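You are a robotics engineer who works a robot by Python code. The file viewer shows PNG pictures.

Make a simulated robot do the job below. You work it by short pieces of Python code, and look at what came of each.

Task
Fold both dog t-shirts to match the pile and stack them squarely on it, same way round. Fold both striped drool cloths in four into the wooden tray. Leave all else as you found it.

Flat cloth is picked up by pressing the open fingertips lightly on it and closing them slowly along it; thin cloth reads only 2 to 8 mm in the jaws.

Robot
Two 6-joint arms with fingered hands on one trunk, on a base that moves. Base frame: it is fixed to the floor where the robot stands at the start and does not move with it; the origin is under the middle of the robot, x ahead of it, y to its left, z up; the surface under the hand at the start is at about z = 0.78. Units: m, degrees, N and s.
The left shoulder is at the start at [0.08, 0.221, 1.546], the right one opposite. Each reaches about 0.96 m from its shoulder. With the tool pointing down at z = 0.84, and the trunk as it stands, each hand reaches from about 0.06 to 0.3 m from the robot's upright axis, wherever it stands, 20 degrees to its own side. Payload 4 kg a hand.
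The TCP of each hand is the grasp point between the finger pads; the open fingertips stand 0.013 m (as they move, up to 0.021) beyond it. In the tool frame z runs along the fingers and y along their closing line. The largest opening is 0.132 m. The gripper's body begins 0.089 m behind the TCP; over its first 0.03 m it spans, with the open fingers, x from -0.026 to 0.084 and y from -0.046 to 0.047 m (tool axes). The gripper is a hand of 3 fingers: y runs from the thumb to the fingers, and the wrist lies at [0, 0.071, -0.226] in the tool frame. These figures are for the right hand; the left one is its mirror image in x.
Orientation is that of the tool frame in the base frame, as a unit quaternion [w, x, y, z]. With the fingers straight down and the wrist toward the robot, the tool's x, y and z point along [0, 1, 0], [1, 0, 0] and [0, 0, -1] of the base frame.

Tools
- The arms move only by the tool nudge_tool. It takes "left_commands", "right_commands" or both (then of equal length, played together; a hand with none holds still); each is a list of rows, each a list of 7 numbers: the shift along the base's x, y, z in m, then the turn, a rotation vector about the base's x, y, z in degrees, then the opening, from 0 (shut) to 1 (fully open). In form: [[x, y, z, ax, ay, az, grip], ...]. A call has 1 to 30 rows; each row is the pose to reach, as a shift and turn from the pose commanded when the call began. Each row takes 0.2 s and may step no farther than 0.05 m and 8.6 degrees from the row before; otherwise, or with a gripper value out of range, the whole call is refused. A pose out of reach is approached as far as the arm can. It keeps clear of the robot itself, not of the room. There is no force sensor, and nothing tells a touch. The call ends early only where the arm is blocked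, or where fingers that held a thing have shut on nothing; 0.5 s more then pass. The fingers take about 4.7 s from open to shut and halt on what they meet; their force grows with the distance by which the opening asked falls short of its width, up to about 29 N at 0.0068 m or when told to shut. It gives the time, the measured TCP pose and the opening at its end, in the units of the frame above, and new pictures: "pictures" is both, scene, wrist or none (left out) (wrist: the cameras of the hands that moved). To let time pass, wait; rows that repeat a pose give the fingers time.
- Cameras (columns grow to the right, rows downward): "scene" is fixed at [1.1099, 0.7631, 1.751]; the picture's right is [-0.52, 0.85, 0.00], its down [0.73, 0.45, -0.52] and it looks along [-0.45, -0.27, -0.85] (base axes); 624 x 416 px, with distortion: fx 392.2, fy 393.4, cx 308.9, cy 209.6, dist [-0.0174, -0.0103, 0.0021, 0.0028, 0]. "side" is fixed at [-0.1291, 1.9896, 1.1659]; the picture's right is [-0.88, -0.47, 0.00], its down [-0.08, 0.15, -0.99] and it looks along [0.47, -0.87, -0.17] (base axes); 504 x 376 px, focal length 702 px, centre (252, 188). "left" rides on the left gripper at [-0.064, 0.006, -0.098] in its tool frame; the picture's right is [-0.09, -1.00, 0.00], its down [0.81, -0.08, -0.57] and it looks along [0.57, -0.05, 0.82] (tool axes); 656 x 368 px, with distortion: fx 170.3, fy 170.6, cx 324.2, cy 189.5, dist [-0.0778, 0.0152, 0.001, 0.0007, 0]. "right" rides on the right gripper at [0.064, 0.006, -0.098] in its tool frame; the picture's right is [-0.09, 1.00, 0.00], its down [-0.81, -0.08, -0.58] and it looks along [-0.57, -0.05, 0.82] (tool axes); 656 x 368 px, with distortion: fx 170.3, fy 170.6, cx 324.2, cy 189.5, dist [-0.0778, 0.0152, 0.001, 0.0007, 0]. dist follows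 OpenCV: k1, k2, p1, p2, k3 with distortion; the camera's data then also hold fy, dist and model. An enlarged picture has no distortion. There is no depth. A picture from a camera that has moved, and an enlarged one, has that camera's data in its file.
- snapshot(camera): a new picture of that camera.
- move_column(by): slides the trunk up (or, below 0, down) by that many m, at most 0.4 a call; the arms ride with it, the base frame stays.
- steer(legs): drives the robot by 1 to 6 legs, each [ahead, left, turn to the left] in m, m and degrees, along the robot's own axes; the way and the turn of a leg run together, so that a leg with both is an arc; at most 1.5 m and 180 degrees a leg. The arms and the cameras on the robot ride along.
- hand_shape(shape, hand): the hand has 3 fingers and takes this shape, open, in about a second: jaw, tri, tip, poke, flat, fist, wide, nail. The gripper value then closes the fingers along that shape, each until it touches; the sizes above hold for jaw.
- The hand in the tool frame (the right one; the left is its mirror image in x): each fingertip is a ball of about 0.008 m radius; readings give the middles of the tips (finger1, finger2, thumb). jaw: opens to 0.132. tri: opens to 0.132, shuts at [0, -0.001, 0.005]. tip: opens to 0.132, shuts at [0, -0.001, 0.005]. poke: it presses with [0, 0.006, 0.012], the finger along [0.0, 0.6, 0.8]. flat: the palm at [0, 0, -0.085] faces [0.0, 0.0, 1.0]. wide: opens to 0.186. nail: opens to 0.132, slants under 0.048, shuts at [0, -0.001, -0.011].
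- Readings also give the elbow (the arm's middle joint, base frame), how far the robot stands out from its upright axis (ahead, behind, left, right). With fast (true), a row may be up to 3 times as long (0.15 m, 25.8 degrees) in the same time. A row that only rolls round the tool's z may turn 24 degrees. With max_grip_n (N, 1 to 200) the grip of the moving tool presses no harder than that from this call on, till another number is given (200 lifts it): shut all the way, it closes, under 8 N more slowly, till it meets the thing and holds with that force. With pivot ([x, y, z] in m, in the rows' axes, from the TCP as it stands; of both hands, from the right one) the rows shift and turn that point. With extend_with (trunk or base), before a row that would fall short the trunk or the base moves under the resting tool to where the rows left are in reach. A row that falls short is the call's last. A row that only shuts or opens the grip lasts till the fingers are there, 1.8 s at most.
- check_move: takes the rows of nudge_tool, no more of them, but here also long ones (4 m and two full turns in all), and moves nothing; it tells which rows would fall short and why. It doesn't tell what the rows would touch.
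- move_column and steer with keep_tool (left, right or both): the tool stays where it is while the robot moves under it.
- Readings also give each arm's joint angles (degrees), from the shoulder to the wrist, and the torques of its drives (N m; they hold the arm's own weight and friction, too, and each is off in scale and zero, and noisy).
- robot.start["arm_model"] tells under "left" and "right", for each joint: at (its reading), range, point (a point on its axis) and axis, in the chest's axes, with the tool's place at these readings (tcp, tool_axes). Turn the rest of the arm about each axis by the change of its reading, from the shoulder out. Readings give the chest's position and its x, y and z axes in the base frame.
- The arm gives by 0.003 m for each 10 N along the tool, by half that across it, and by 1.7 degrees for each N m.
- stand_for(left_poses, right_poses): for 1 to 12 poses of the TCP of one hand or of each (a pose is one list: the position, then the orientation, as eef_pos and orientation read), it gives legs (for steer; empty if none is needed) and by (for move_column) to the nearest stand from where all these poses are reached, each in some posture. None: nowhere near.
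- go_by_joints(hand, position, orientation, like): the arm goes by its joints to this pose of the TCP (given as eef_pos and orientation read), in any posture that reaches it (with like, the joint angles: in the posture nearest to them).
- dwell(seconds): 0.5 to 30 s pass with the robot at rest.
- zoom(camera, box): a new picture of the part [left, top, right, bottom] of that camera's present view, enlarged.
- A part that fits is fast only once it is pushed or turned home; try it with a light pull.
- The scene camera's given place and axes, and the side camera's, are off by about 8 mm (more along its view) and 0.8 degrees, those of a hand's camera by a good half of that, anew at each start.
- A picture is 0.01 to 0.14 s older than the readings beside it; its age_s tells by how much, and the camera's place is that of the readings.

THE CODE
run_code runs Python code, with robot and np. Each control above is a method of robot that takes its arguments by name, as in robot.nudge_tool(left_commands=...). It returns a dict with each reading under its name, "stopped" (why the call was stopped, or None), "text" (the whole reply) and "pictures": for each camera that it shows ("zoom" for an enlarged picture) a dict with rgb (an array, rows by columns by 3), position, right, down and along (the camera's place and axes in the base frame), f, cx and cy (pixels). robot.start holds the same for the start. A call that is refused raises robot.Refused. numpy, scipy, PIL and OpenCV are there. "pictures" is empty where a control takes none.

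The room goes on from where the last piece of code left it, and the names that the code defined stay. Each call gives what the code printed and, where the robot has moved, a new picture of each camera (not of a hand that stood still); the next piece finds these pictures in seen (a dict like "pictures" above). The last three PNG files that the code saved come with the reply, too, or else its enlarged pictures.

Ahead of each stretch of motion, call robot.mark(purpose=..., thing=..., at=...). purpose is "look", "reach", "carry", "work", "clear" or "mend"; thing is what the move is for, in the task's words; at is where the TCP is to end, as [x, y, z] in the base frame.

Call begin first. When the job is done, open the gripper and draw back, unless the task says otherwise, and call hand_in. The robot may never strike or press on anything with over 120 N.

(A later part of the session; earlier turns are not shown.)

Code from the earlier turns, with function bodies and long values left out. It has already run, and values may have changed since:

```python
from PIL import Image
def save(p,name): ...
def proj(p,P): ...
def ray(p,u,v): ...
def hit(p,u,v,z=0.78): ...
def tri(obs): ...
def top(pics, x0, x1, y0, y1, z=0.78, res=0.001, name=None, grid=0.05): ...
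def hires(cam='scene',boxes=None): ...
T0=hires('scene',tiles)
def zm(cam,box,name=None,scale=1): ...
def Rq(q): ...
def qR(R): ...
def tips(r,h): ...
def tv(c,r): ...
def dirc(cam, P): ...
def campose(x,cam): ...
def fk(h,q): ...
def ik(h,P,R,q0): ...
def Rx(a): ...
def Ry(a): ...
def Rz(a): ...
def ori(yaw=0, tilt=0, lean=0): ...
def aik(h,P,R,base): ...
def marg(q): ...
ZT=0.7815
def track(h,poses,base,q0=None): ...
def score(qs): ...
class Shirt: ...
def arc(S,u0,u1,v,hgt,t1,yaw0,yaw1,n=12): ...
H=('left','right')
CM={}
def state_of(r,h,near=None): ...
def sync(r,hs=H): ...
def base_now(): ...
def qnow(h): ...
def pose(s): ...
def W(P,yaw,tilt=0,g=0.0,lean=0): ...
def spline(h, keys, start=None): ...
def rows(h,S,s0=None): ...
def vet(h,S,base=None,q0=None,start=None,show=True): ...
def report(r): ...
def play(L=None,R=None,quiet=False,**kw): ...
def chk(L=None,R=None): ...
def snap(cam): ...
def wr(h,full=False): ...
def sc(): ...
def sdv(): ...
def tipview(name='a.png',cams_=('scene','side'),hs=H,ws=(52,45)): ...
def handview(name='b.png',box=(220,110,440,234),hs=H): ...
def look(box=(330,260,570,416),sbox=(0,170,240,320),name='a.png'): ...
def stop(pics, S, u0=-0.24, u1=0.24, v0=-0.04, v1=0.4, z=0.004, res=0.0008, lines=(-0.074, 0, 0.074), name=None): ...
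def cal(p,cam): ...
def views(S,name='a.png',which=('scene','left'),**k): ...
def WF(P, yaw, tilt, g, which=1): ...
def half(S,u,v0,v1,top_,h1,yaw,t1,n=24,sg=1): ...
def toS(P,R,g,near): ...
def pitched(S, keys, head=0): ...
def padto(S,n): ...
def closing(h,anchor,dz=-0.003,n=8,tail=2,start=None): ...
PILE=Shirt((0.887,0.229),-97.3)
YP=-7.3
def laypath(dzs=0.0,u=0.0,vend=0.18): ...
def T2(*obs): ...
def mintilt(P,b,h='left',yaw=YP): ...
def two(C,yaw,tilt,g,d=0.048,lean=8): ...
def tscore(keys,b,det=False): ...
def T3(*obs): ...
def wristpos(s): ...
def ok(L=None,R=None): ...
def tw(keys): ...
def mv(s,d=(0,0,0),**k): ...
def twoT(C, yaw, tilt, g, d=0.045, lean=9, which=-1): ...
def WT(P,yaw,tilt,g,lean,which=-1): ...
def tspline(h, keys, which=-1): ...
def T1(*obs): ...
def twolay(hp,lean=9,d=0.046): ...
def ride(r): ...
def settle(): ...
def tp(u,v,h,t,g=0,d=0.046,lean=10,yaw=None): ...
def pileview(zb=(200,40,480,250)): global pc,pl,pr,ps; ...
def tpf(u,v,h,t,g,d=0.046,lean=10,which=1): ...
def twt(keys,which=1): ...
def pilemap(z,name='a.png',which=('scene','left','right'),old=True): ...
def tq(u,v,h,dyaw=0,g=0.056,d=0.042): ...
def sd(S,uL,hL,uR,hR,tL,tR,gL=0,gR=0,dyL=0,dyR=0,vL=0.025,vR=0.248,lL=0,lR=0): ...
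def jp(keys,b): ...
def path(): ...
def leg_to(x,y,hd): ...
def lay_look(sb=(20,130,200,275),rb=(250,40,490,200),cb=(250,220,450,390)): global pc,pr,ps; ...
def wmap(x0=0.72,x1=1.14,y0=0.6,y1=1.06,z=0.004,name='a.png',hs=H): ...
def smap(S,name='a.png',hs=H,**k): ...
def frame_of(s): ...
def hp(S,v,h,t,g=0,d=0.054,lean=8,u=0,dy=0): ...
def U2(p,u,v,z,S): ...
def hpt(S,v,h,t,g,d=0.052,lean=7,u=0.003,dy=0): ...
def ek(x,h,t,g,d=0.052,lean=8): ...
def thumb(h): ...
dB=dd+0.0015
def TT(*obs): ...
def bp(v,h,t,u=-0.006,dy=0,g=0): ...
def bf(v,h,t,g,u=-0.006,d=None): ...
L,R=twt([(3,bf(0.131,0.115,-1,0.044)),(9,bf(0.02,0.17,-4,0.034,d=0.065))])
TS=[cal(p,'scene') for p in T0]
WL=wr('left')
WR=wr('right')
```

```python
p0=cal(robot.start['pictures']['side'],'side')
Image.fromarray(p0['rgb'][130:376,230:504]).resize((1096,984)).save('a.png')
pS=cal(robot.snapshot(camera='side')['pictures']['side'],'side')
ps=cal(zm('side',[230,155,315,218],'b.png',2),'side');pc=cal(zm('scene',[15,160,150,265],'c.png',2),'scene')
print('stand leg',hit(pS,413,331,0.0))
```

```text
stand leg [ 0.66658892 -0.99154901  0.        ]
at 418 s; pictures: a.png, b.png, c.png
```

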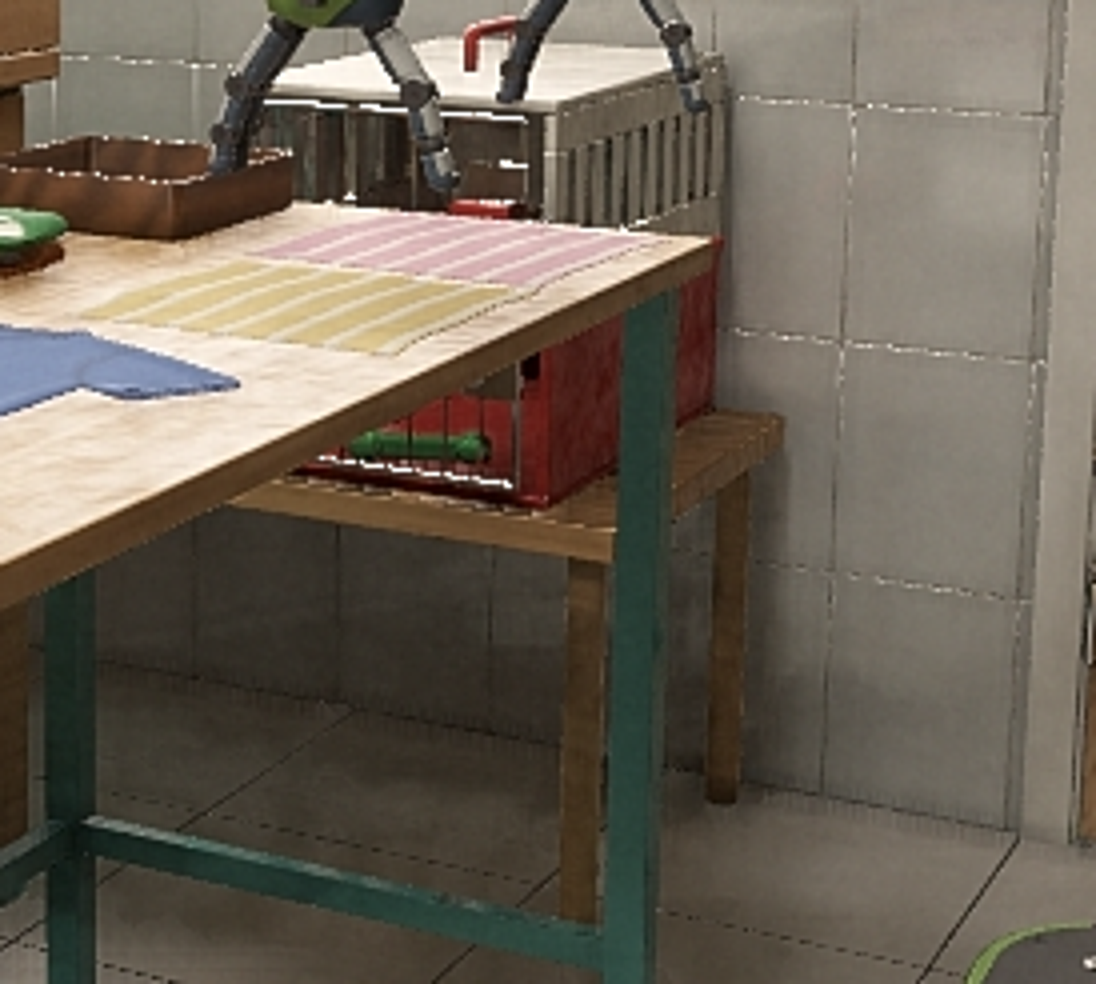

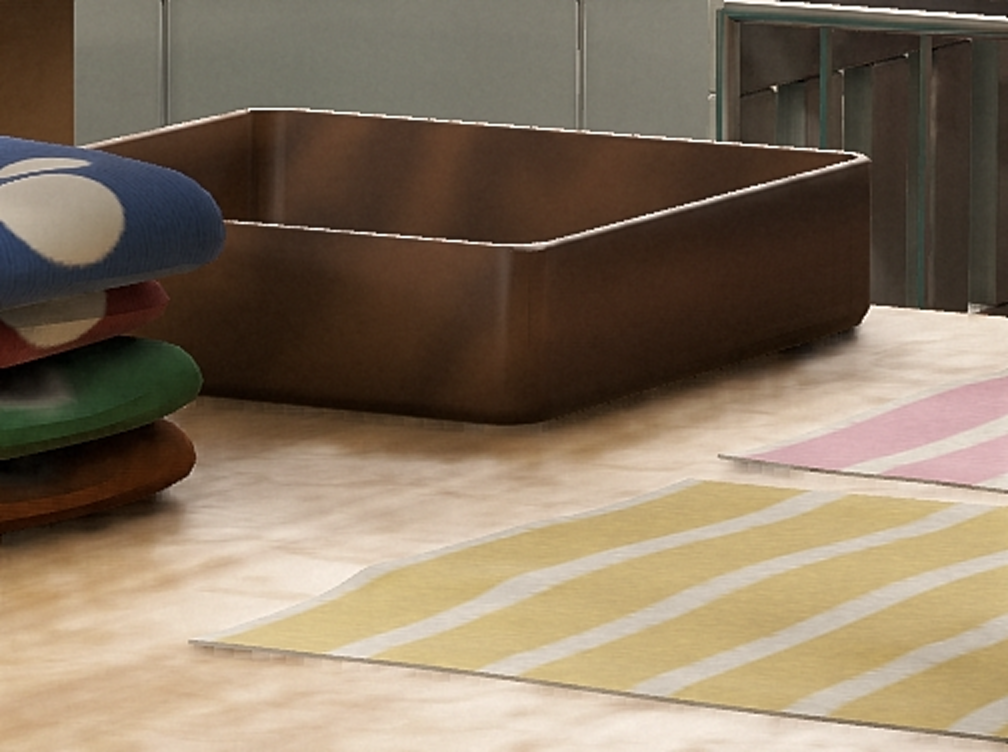

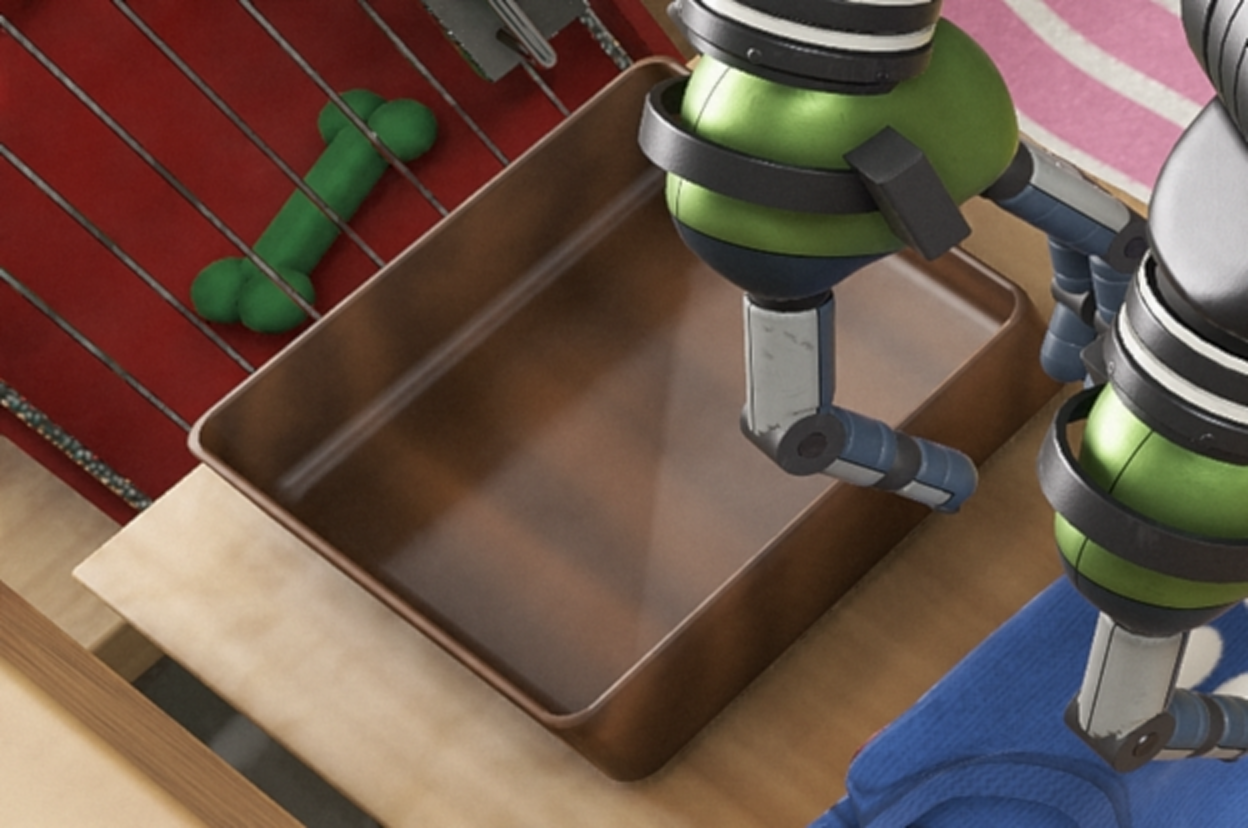

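```python
print(T3((ps,535,247),(pc,1027,297)),T3((ps,250,110),(pc,193,442)),T3((ps,866,158),(pc,668,58)),hit(pc,280,362,ZT+0.05))
TSr=[cal(p,'scene') for p in T0]
top(TSr,0.82,1.09,-0.21,0.07,z=ZT+0.05,res=0.0004,name='a.png',grid=0.025)
TR=Shirt((0.953,-0.067),-92)   # u = right, v = away from the robot
def tk(v,h,t,g=0,dy=0,dyR=-10,d=0.045,lean=7,u=0):
    a,b=two(TR.P(u,v,h),178+dy,t,g,d,lean);b[3]+=dyR;return a,b
for b in [(0.455,0.19,-10,1.4695),(0.455,0.17,-5,1.4695),(0.455,0.155,-2,1.4695)]:
  for dy,dyR in ((0,-10),(-4,-10),(-4,-15)):
    K=[tk(-0.06,0.20,0,dy=dy,dyR=dyR),tk(-0.06,0.12,0,dy=dy,dyR=dyR),tk(0.0,0.08,8,dy=dy,dyR=dyR),tk(0.035,0.03,10,dy=dy,dyR=dyR)]
    d_=tscore(K,b,True);print(b,dy,dyR,None if d_ is None else [None if x is None else x[0] for x in d_])
```

```text
(array([0.852, 0.031]), np.float64(0.048), array([0.0011, 0.0011])) (array([ 1.049, -0.173]), np.float64(0.048), array([0.0005, 0.0005])) (array([ 0.844, -0.163]), np.float64(0.048), array([0.0013, 0.0013])) [1.05773629 0.02411827 0.8315    ]
(0.455, 0.19, -10, 1.4695) 0 -10 [array([ 60.,  78.,  42., 134.,  33.,  45.]), array([103.,  58.,  27., 156.,  40.,  -9.])]
(0.455, 0.19, -10, 1.4695) -4 -10 [array([ 61.,  78.,  40., 136.,  35.,  40.]), array([104.,  58.,  26., 159.,  40.,  -3.])]
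(0.455, 0.19, -10, 1.4695) -4 -15 [array([ 61.,  78.,  40., 136.,  35.,  40.]), array([105.,  57.,  26., 163.,  40.,   3.])]
(0.455, 0.17, -5, 1.4695) 0 -10 [array([ 58.,  78.,  39., 135.,  34.,  43.]), array([100.,  55.,  23., 158.,  40.,  -7.])]
(0.455, 0.17, -5, 1.4695) -4 -10 [array([ 59.,  78.,  38., 138.,  36.,  38.]), array([101.,  54.,  23., 160.,  41.,  -1.])]
(0.455, 0.17, -5, 1.4695) -4 -15 [array([ 59.,  78.,  38., 138.,  36.,  38.]), array([102.,  54.,  22., 162.,  41.,   5.])]
(0.455, 0.155, -2, 1.4695) 0 -10 [array([ 57.,  78.,  38., 136.,  35.,  41.]), array([ 99.,  53.,  21., 159.,  40.,  -5.])]
(0.455, 0.155, -2, 1.4695) -4 -10 [array([ 58.,  78.,  37., 139.,  37.,  36.]), array([100.,  52.,  21., 161.,  41.,   0.])]
(0.455, 0.155, -2, 1.4695) -4 -15 [array([ 58.,  78.,  37., 139.,  37.,  36.]), array([101.,  52.,  20., 161.,  41.,   7.])]
at 418 s; pictures: a.png
```

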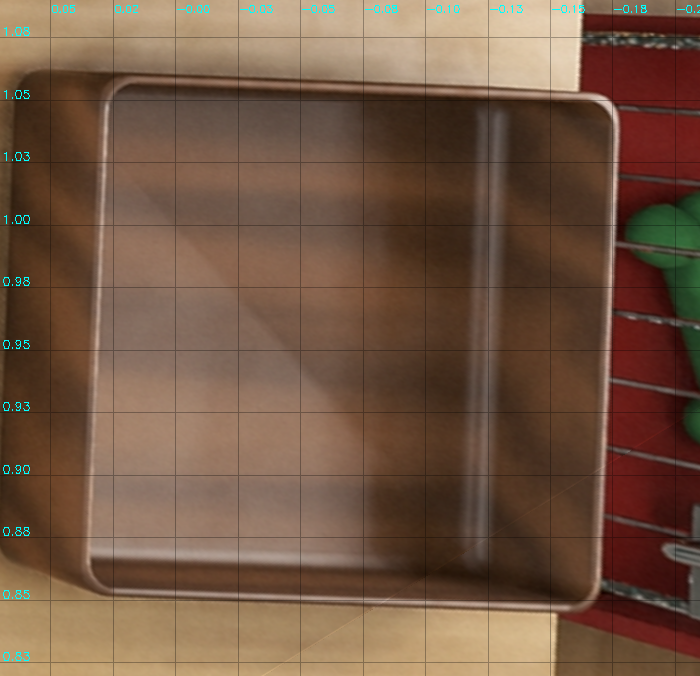

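```python
TR=Shirt((0.953,-0.070),-92.2)
YC=Shirt((0.6625,0.213),87.5)
robot.mark(purpose='reach',thing='yellow striped drool cloth, middle line',at=YC.P(0.104,0,0.012).tolist())
r=robot.steer(legs=[leg_to(0.27,0.222,-2.5)]);sync(r);report(r)
for h in H: CM[h][6]=0.034
L,R=tw([(12,hp(YC,0,0.04,2,0.026,d=0.104,lean=0))])
vet('left',L);vet('right',R);ok(L,R);r=play(L,R)
def cmap(S,name='a.png',hs=('left','right'),z=0.002,a=0.15,b=0.15):
    views(S,name,hs,u0=-a,u1=a,v0=-b,v1=b,z=z,res=0.0006,lines=(0,))
cmap(YC)
```

```text
left [0.7625 0.2733 0.959 ] [-183.5   -3.7    7.9] err [0. 0. 0.] open 0.0354 tipz [0.1614 0.1648 0.1669] q [-20.8, -4.4, 0.0, 115.2, -8.7, -67.2, -157.2]
right [0.7554 0.1426 0.9583] [176.8  -4.   -7.7] err [0. 0. 0.] open 0.0362 tipz [0.1611 0.1638 0.1673] q [-22.3, -4.6, 0.0, 115.2, -11.6, -67.3, -153.3]
t 420.7 base [0.2736, 0.224, -2.2] cz 1.4695 stopped None
left step 0.021 1.2 margin [ 83.  49.  32. 146.  48.  14.] min|q5| 53.0 dq 2.0 end [ -24.  -17.  104.  -18.  -53. -150.]
right step 0.021 1.2 margin [ 81.  50.  32. 144.  48.  19.] min|q5| 54.0 dq 2.0 end [ -26.  -16.  104.  -20.  -54. -147.]
left [0.6662 0.317  0.8222] [-182.6    2.    -0. ] err [-0.8  0.1  0.7] open 0.0258 tipz [0.0287 0.0283 0.0265] q [-24.7, -16.5, 0.0, 104.7, -18.2, -54.1, -149.5]
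right [0.6574 0.1089 0.822 ] [177.2   1.7  -0. ] err [-0.6 -0.2  0.5] open 0.0262 tipz [0.0274 0.0284 0.0283] q [-26.3, -16.3, 0.0, 104.4, -20.0, -54.6, -146.4]
t 423.8 base [0.2736, 0.224, -2.2] cz 1.4695 stopped None
at 424 s; pictures: scene, right, left, side, a.png
```

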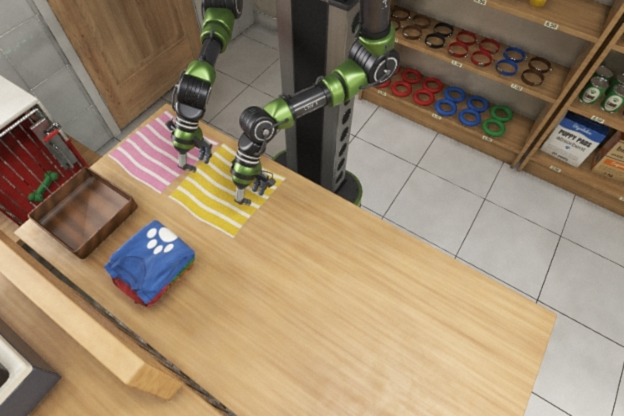

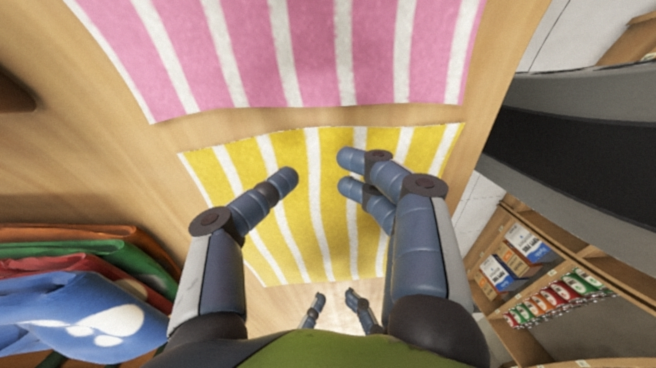

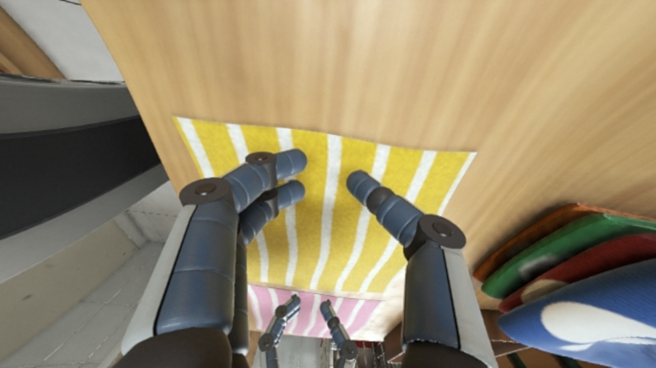

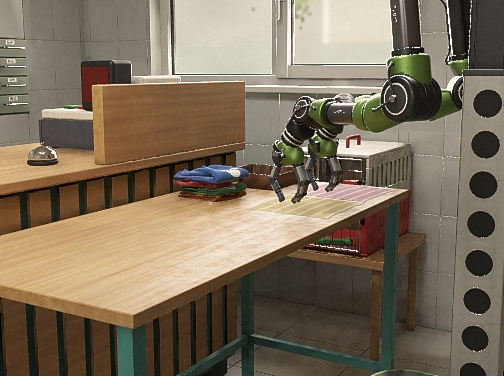

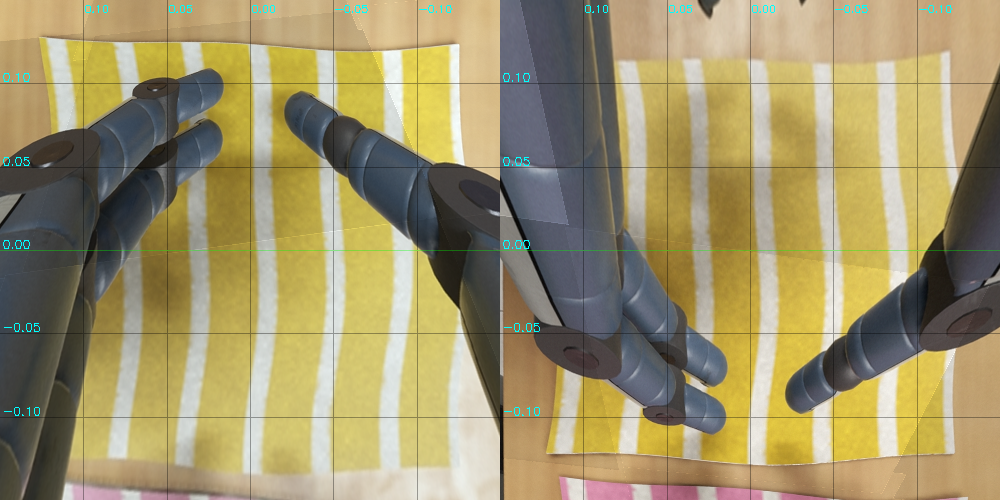

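```python
L,R=tw([(6,hp(YC,-0.003,0.0115,2,0.026,d=0.104,lean=0))])
CL=closing('left',0,dz=-0.0035,start=L[-1]);CR=closing('right',0,dz=-0.0035,start=R[-1])
r=play(L,R)
r=play(CL,CR)
for h in H: print(r[h+'_fingertips'])
handview('a.png')
robot.mark(purpose='work',thing='yellow striped drool cloth, first fold',at=YC.P(0.104,-0.09,0.025).tolist())
L,R=tw([(5,hp(YC,0.008,0.06,2,d=0.104,lean=0,u=0.005))])
ok(L,R);r=play(L,R);handview('b.png',box=(150,60,510,262));ps=cal(zm('side',[240,150,380,240],'c.png',2),'side')
```

```text
left [0.6694 0.3167 0.7958] [-182.7    1.7   -0. ] err [-0.6 -0.1  2.8] open 0.0261 tipz [0.0022 0.0018 0.0017] q [-24.5, -15.5, 0.0, 99.3, -19.5, -49.6, -147.9]
right [0.6604 0.1087 0.7953] [ 1.772e+02  1.500e+00 -1.000e-01] err [-0.6 -0.3  2.3] open 0.0264 tipz [0.0005 0.0016 0.0007] q [-26.1, -15.2, 0.0, 98.9, -21.2, -50.3, -144.6]
t 425.5 base [0.2736, 0.224, -2.2] cz 1.4696 stopped None
left [0.6687 0.3164 0.7923] [-182.6    1.9   -0. ] err [-1.3 -0.4  2.8] open 0.0086 tipz [-0.0002 -0.0004  0.0028] q [-24.5, -15.3, 0.0, 98.6, -19.4, -49.4, -147.7]
right [0.66   0.1092 0.7927] [177.2   1.7  -0. ] err [-1.   0.2  3.2] open 0.0094 tipz [-0.      0.0006  0.0024] q [-26.1, -15.0, 0.0, 98.4, -21.1, -50.1, -144.6]
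t 428.3 base [0.2736, 0.224, -2.2] cz 1.4695 stopped None
[[-0.0123, 0.007, 0.0032], [0.0129, 0.0066, 0.0034], [0.0002, -0.0061, -0.0002]]
[[0.0117, 0.0096, 0.0035], [-0.0118, 0.0079, 0.0028], [-0.0004, -0.008, 0.0006]]
left [0.6584 0.3219 0.8423] [-182.7    1.9   -0. ] err [-0.9 -0.3  0.8] open 0.0067 tipz [0.0498 0.0496 0.0516] q [-24.5, -18.3, 0.0, 109.4, -17.5, -56.8, -150.9]
right [0.6493 0.1144 0.8419] [177.2   1.7  -0. ] err [-0.9 -0.   0.4] open 0.0093 tipz [0.0492 0.0498 0.0516] q [-28.1, -17.4, 0.0, 108.6, -20.4, -58.1, -145.6]
t 429.9 base [0.2736, 0.224, -2.2] cz 1.4695 stopped None
at 430 s; pictures: scene, right, left, side, a.png, b.png, c.png
```

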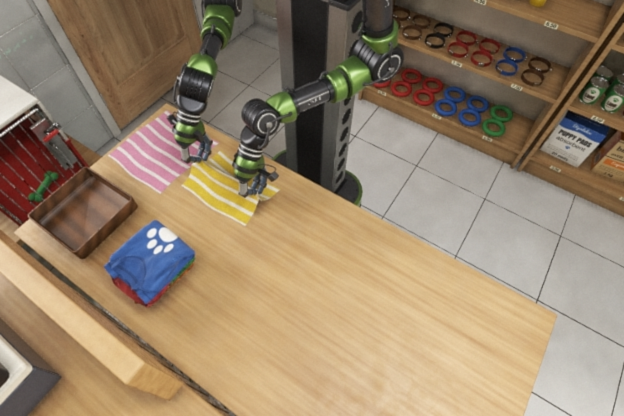

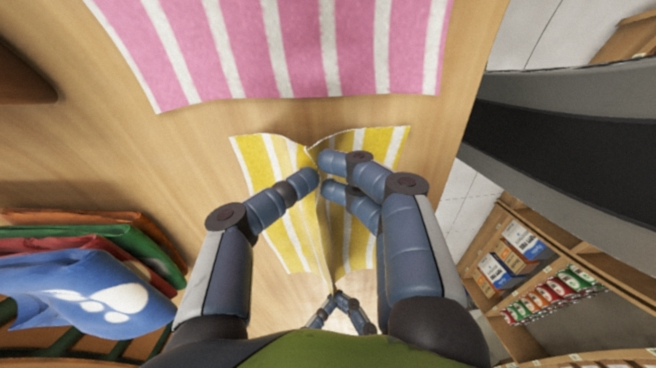

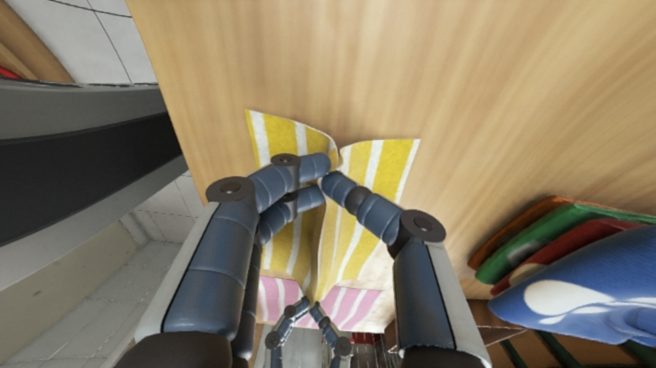

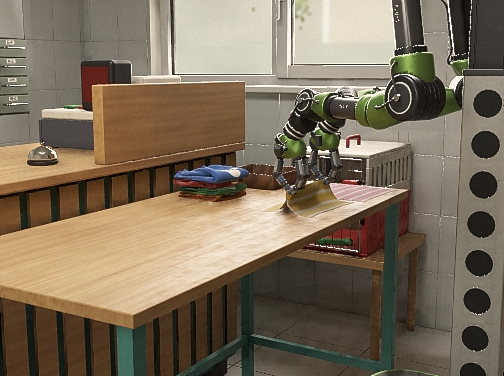

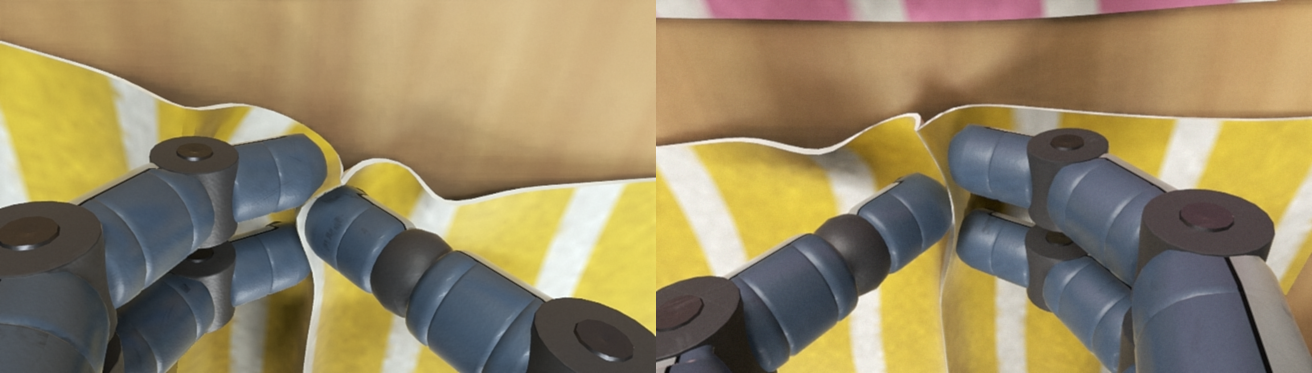

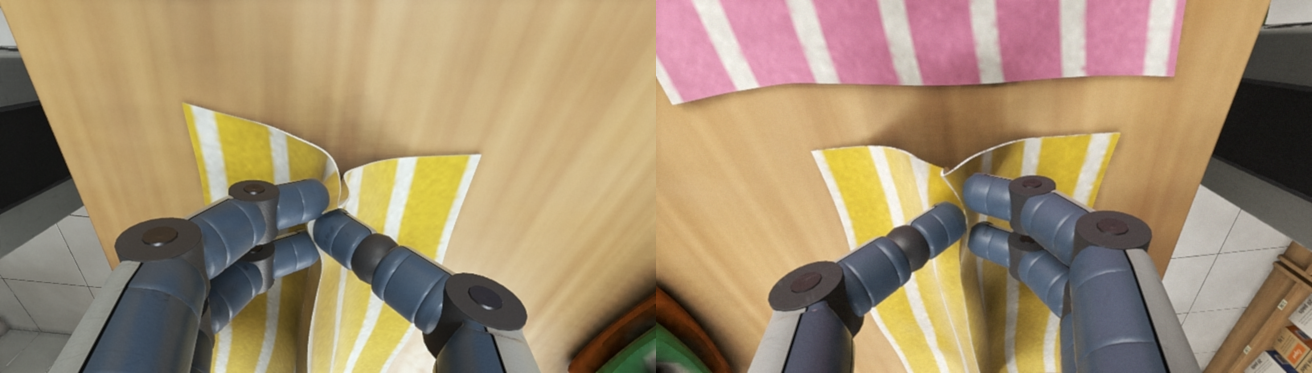

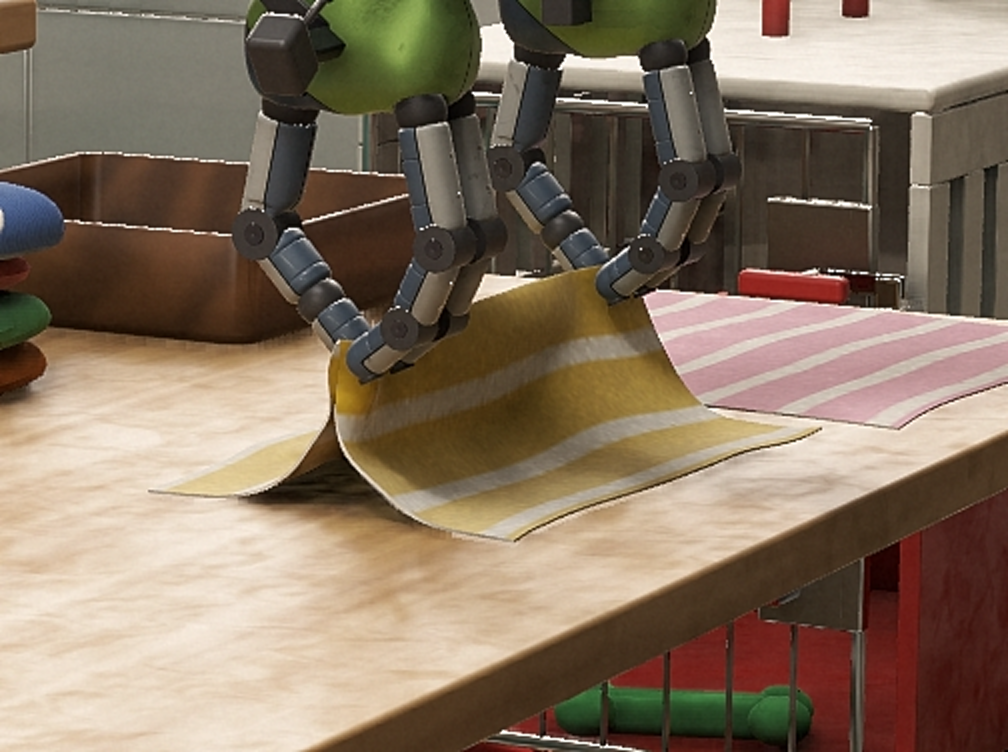

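```python
k=dict(d=0.1045,lean=0,u=0.03)
L,R=tw([(8,hp(YC,0.06,0.14,6,**k))])
vet('left',L);vet('right',R);ok(L,R);r=play(L,R);handview('b.png',box=(180,40,480,208));ps=cal(zm('side',[250,130,390,240],'c.png',2),'side');pc=cal(zm('scene',[190,130,310,230],'a.png',2),'scene')
```

```text
left step 0.018 0.7 margin [ 83.  41.  19. 147.  44.  14.] min|q5| 56.0 dq 3.0 end [ -22.  -25.  128.  -13.  -71. -158.]
right step 0.018 0.7 margin [ 70.  47.  23. 144.  38.  26.] min|q5| 58.0 dq 3.0 end [ -37.  -19.  124.  -20.  -77. -143.]
left [0.6077 0.3499 0.9221] [-1.826e+02  5.900e+00  1.000e-01] err [-0.7 -0.1  0.6] open 0.0067 tipz [0.1301 0.1299 0.1309] q [-22.1, -25.0, 0.0, 128.1, -12.6, -71.2, -157.6]
right [0.5984 0.1414 0.9223] [1.772e+02 6.000e+00 1.000e-01] err [-0.9  0.2  0.8] open 0.0093 tipz [0.1304 0.1308 0.1314] q [-36.9, -19.4, 0.0, 124.3, -20.4, -77.5, -143.1]
t 432.5 base [0.2736, 0.224, -2.2] cz 1.4695 stopped None
at 434 s; pictures: scene, right, left, side, b.png, c.png, a.png
```

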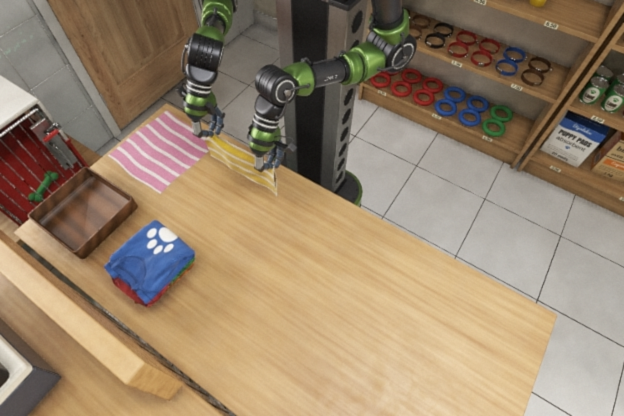

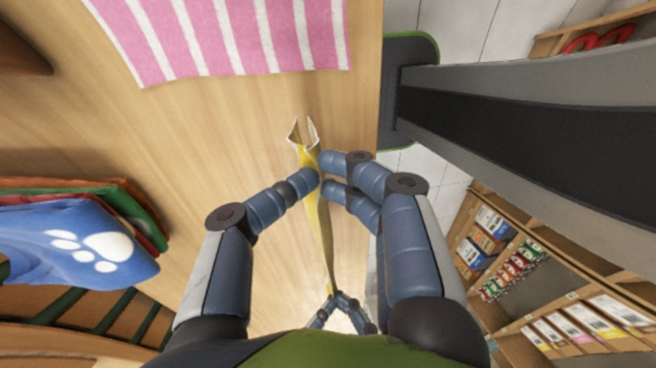

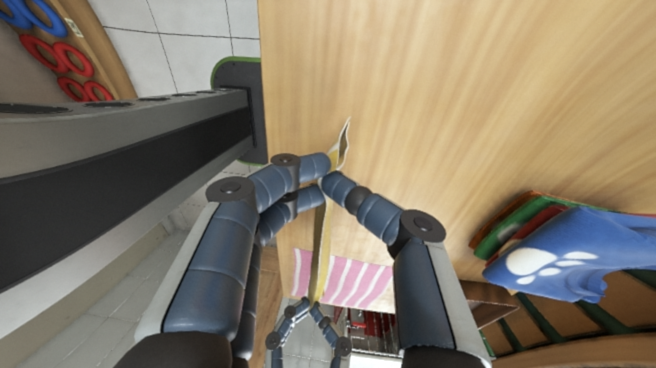

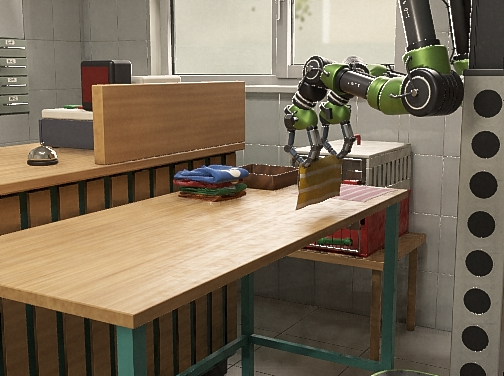

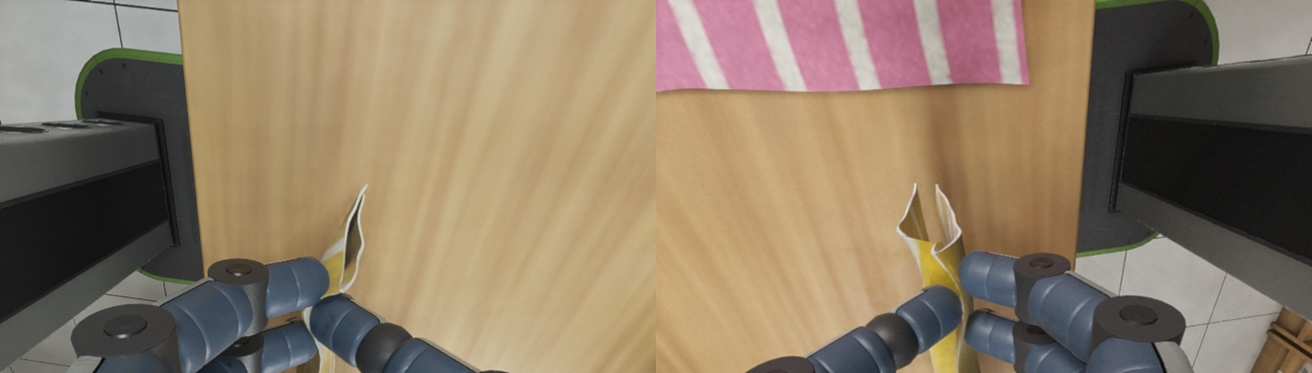

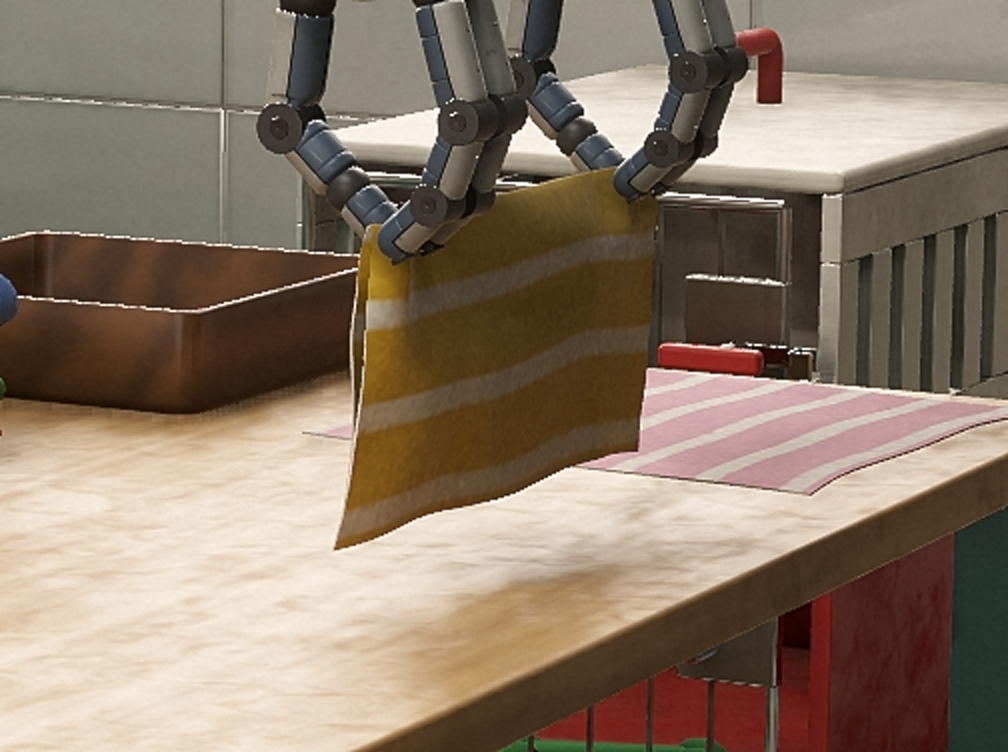

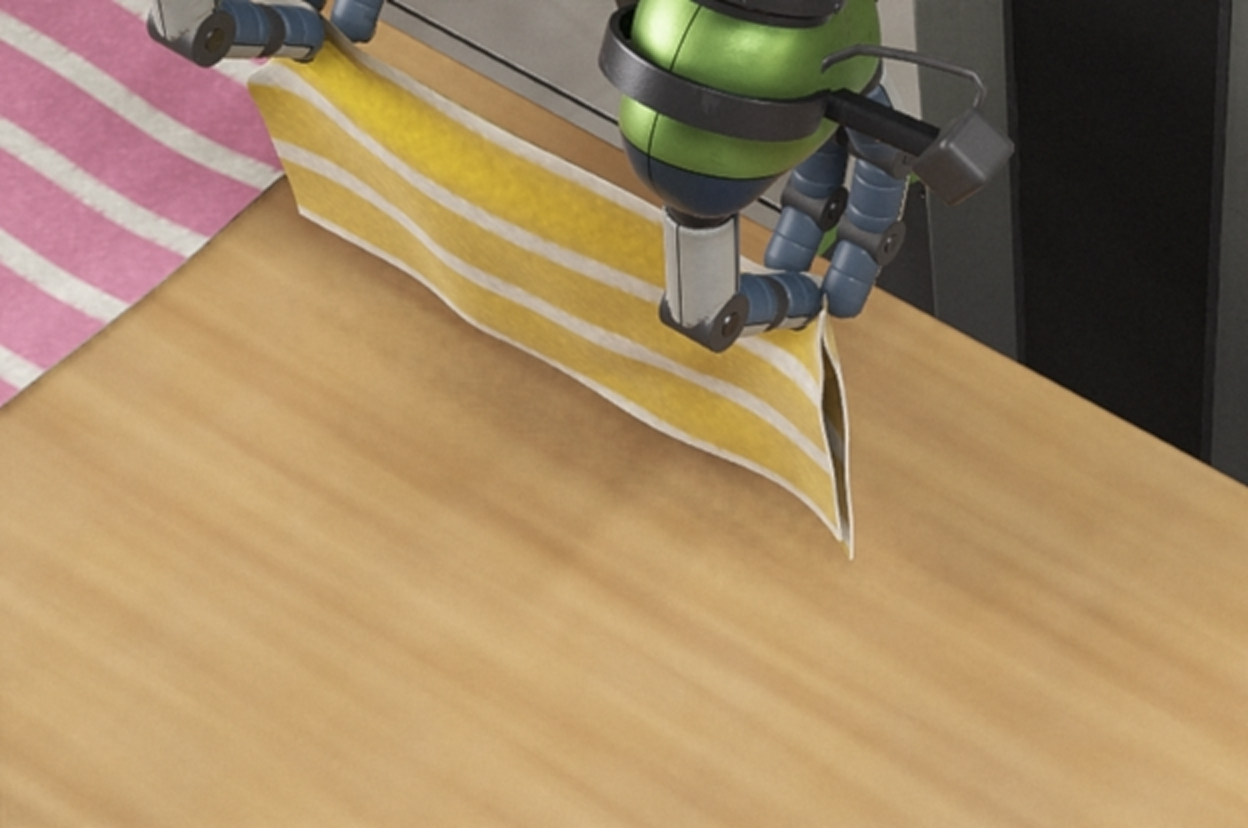

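```python
L,R=tw([(4,hp(YC,0.036,0.114,12,**k)),(8,hp(YC,0.0,0.097,19,**k)),(12,hp(YC,-0.045,0.062,28,**k)),(17,hp(YC,-0.076,0.022,36,**k))])
vet('left',L);vet('right',R);ok(L,R);r=play(L,R);handview('b.png',box=(150,40,510,242));ps=cal(zm('side',[220,150,380,250],'c.png',2),'side');pc=cal(zm('scene',[170,150,300,260],'a.png',2),'scene')
```

```text
left step 0.015 2.4 margin [ 85.  41.  19. 151.  34.   2.] min|q5| 71.0 dq 6.0 end [ -10.   15.   65.   -1.  -77. -170.]
right step 0.015 2.4 margin [ 70.  47.  23. 144.  34.  11.] min|q5| 76.0 dq 6.0 end [ -18.   18.   61.   -1.  -76. -161.]
left [0.7434 0.3442 0.8043] [-182.7   36.    -0.2] err [-0.9  0.1  0.8] open 0.0067 tipz [0.0161 0.0159 0.0102] q [-10.5, 15.0, 0.0, 66.7, -1.0, -77.6, -169.8]
right [0.7352 0.1353 0.8036] [177.4  35.8   0. ] err [0.  0.  0.1] open 0.009 tipz [0.0163 0.0164 0.0097] q [-18.0, 17.7, 0.0, 62.7, -1.4, -76.2, -161.3]
t 438.3 base [0.2736, 0.224, -2.2] cz 1.4695 stopped None
at 438 s; pictures: scene, right, left, side, b.png, c.png, a.png
```

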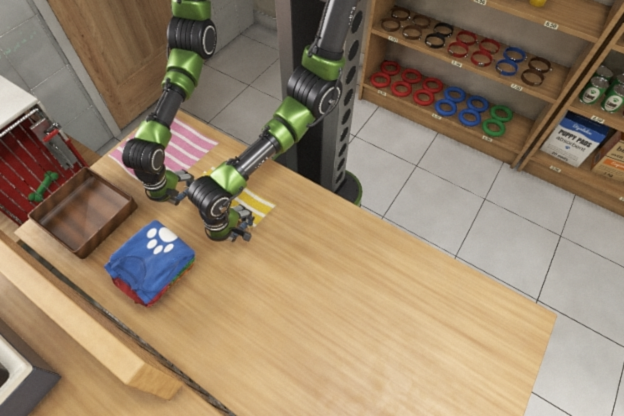

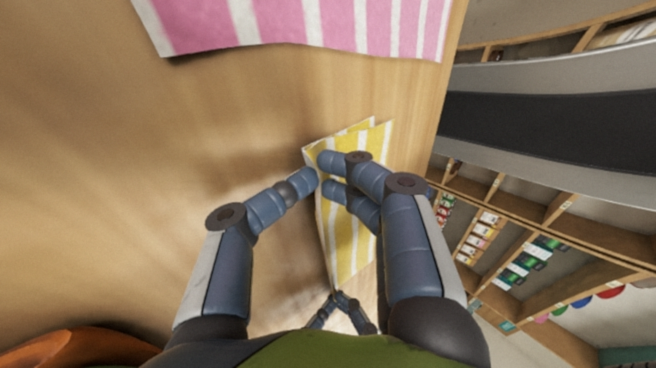

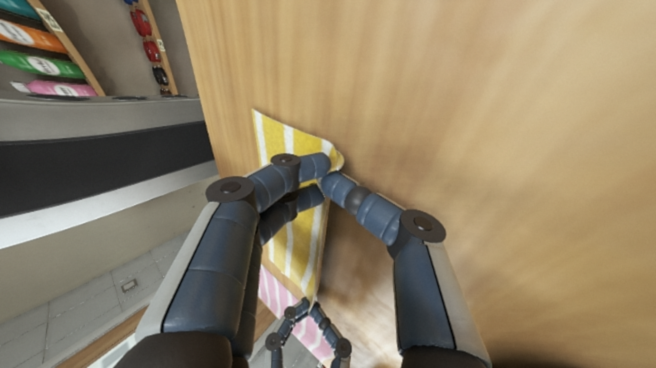

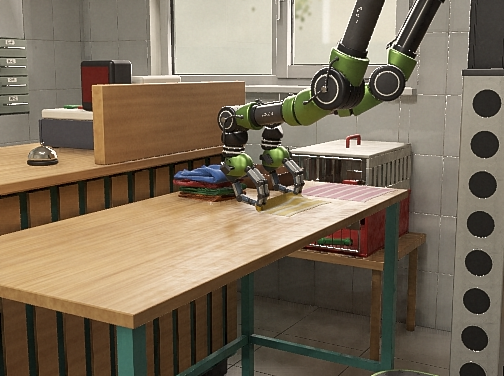

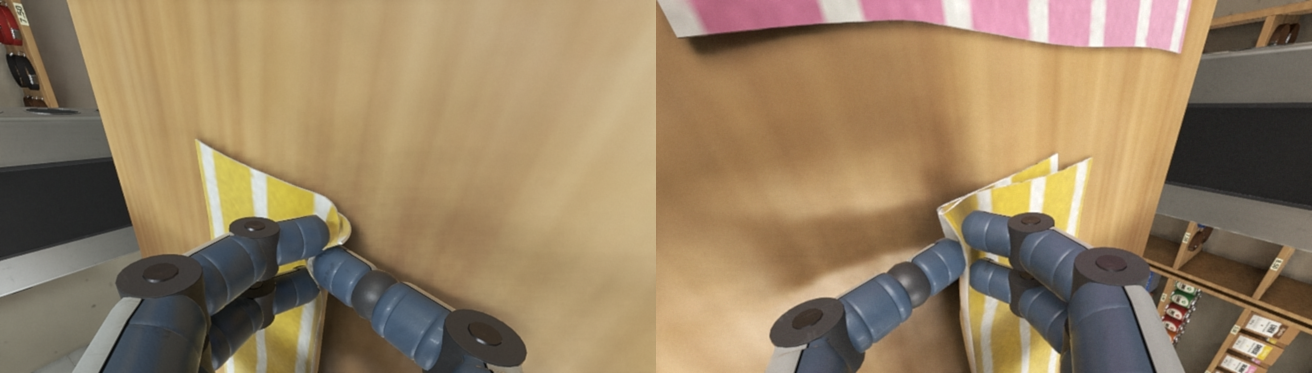

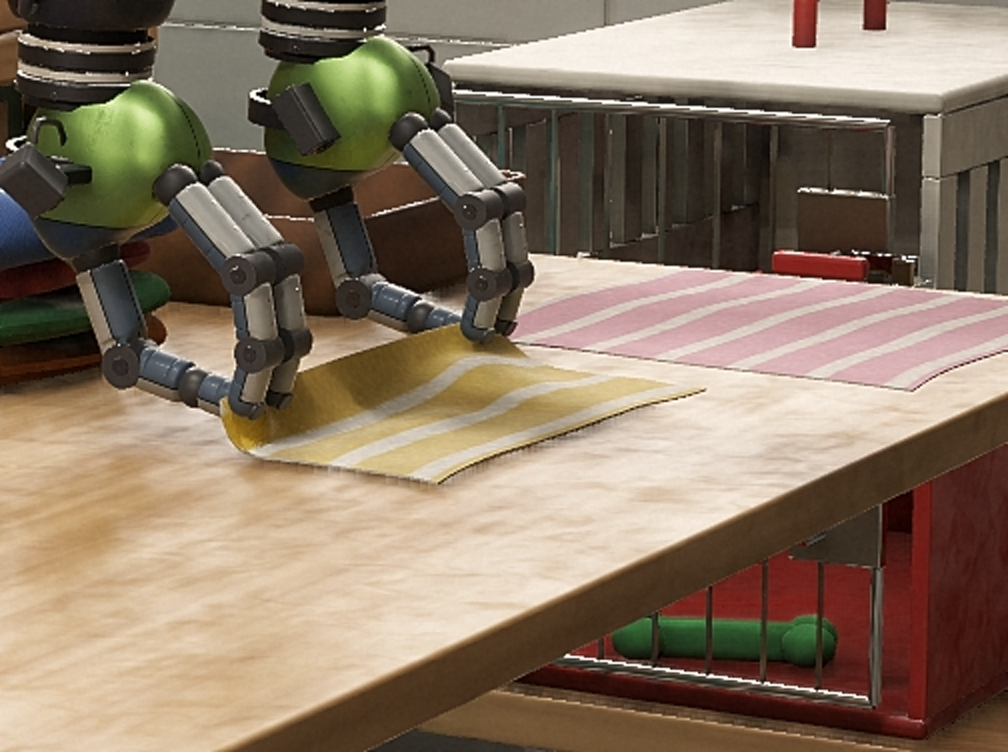

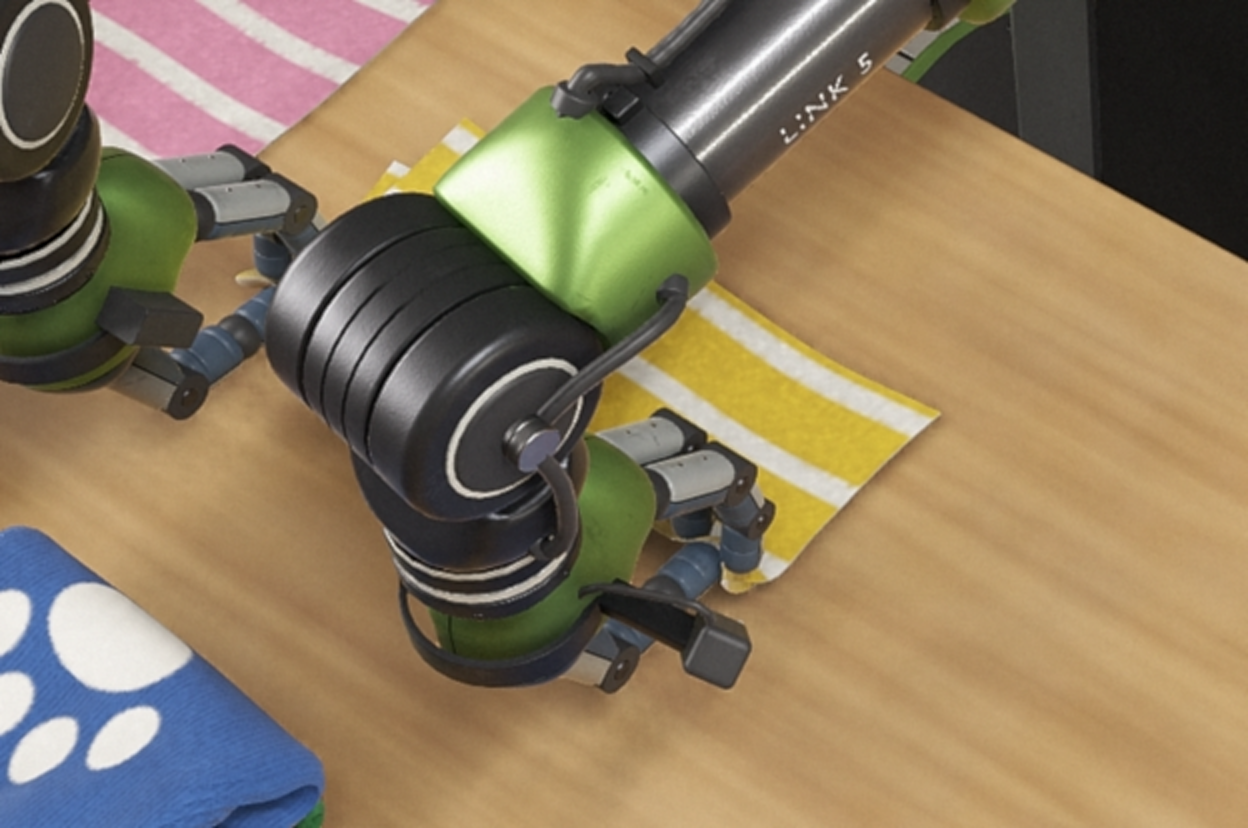

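```python
pr=cal(zm('right',[280,100,410,190],'a.png',2),'right');pl=cal(zm('left',[230,95,370,190],'b.png',2),'left')
cmap(Shirt(YC.P(0.03,-0.03),YC.ang),'c.png',b=0.1)
```

```text
at 438 s; pictures: a.png, b.png, c.png
```

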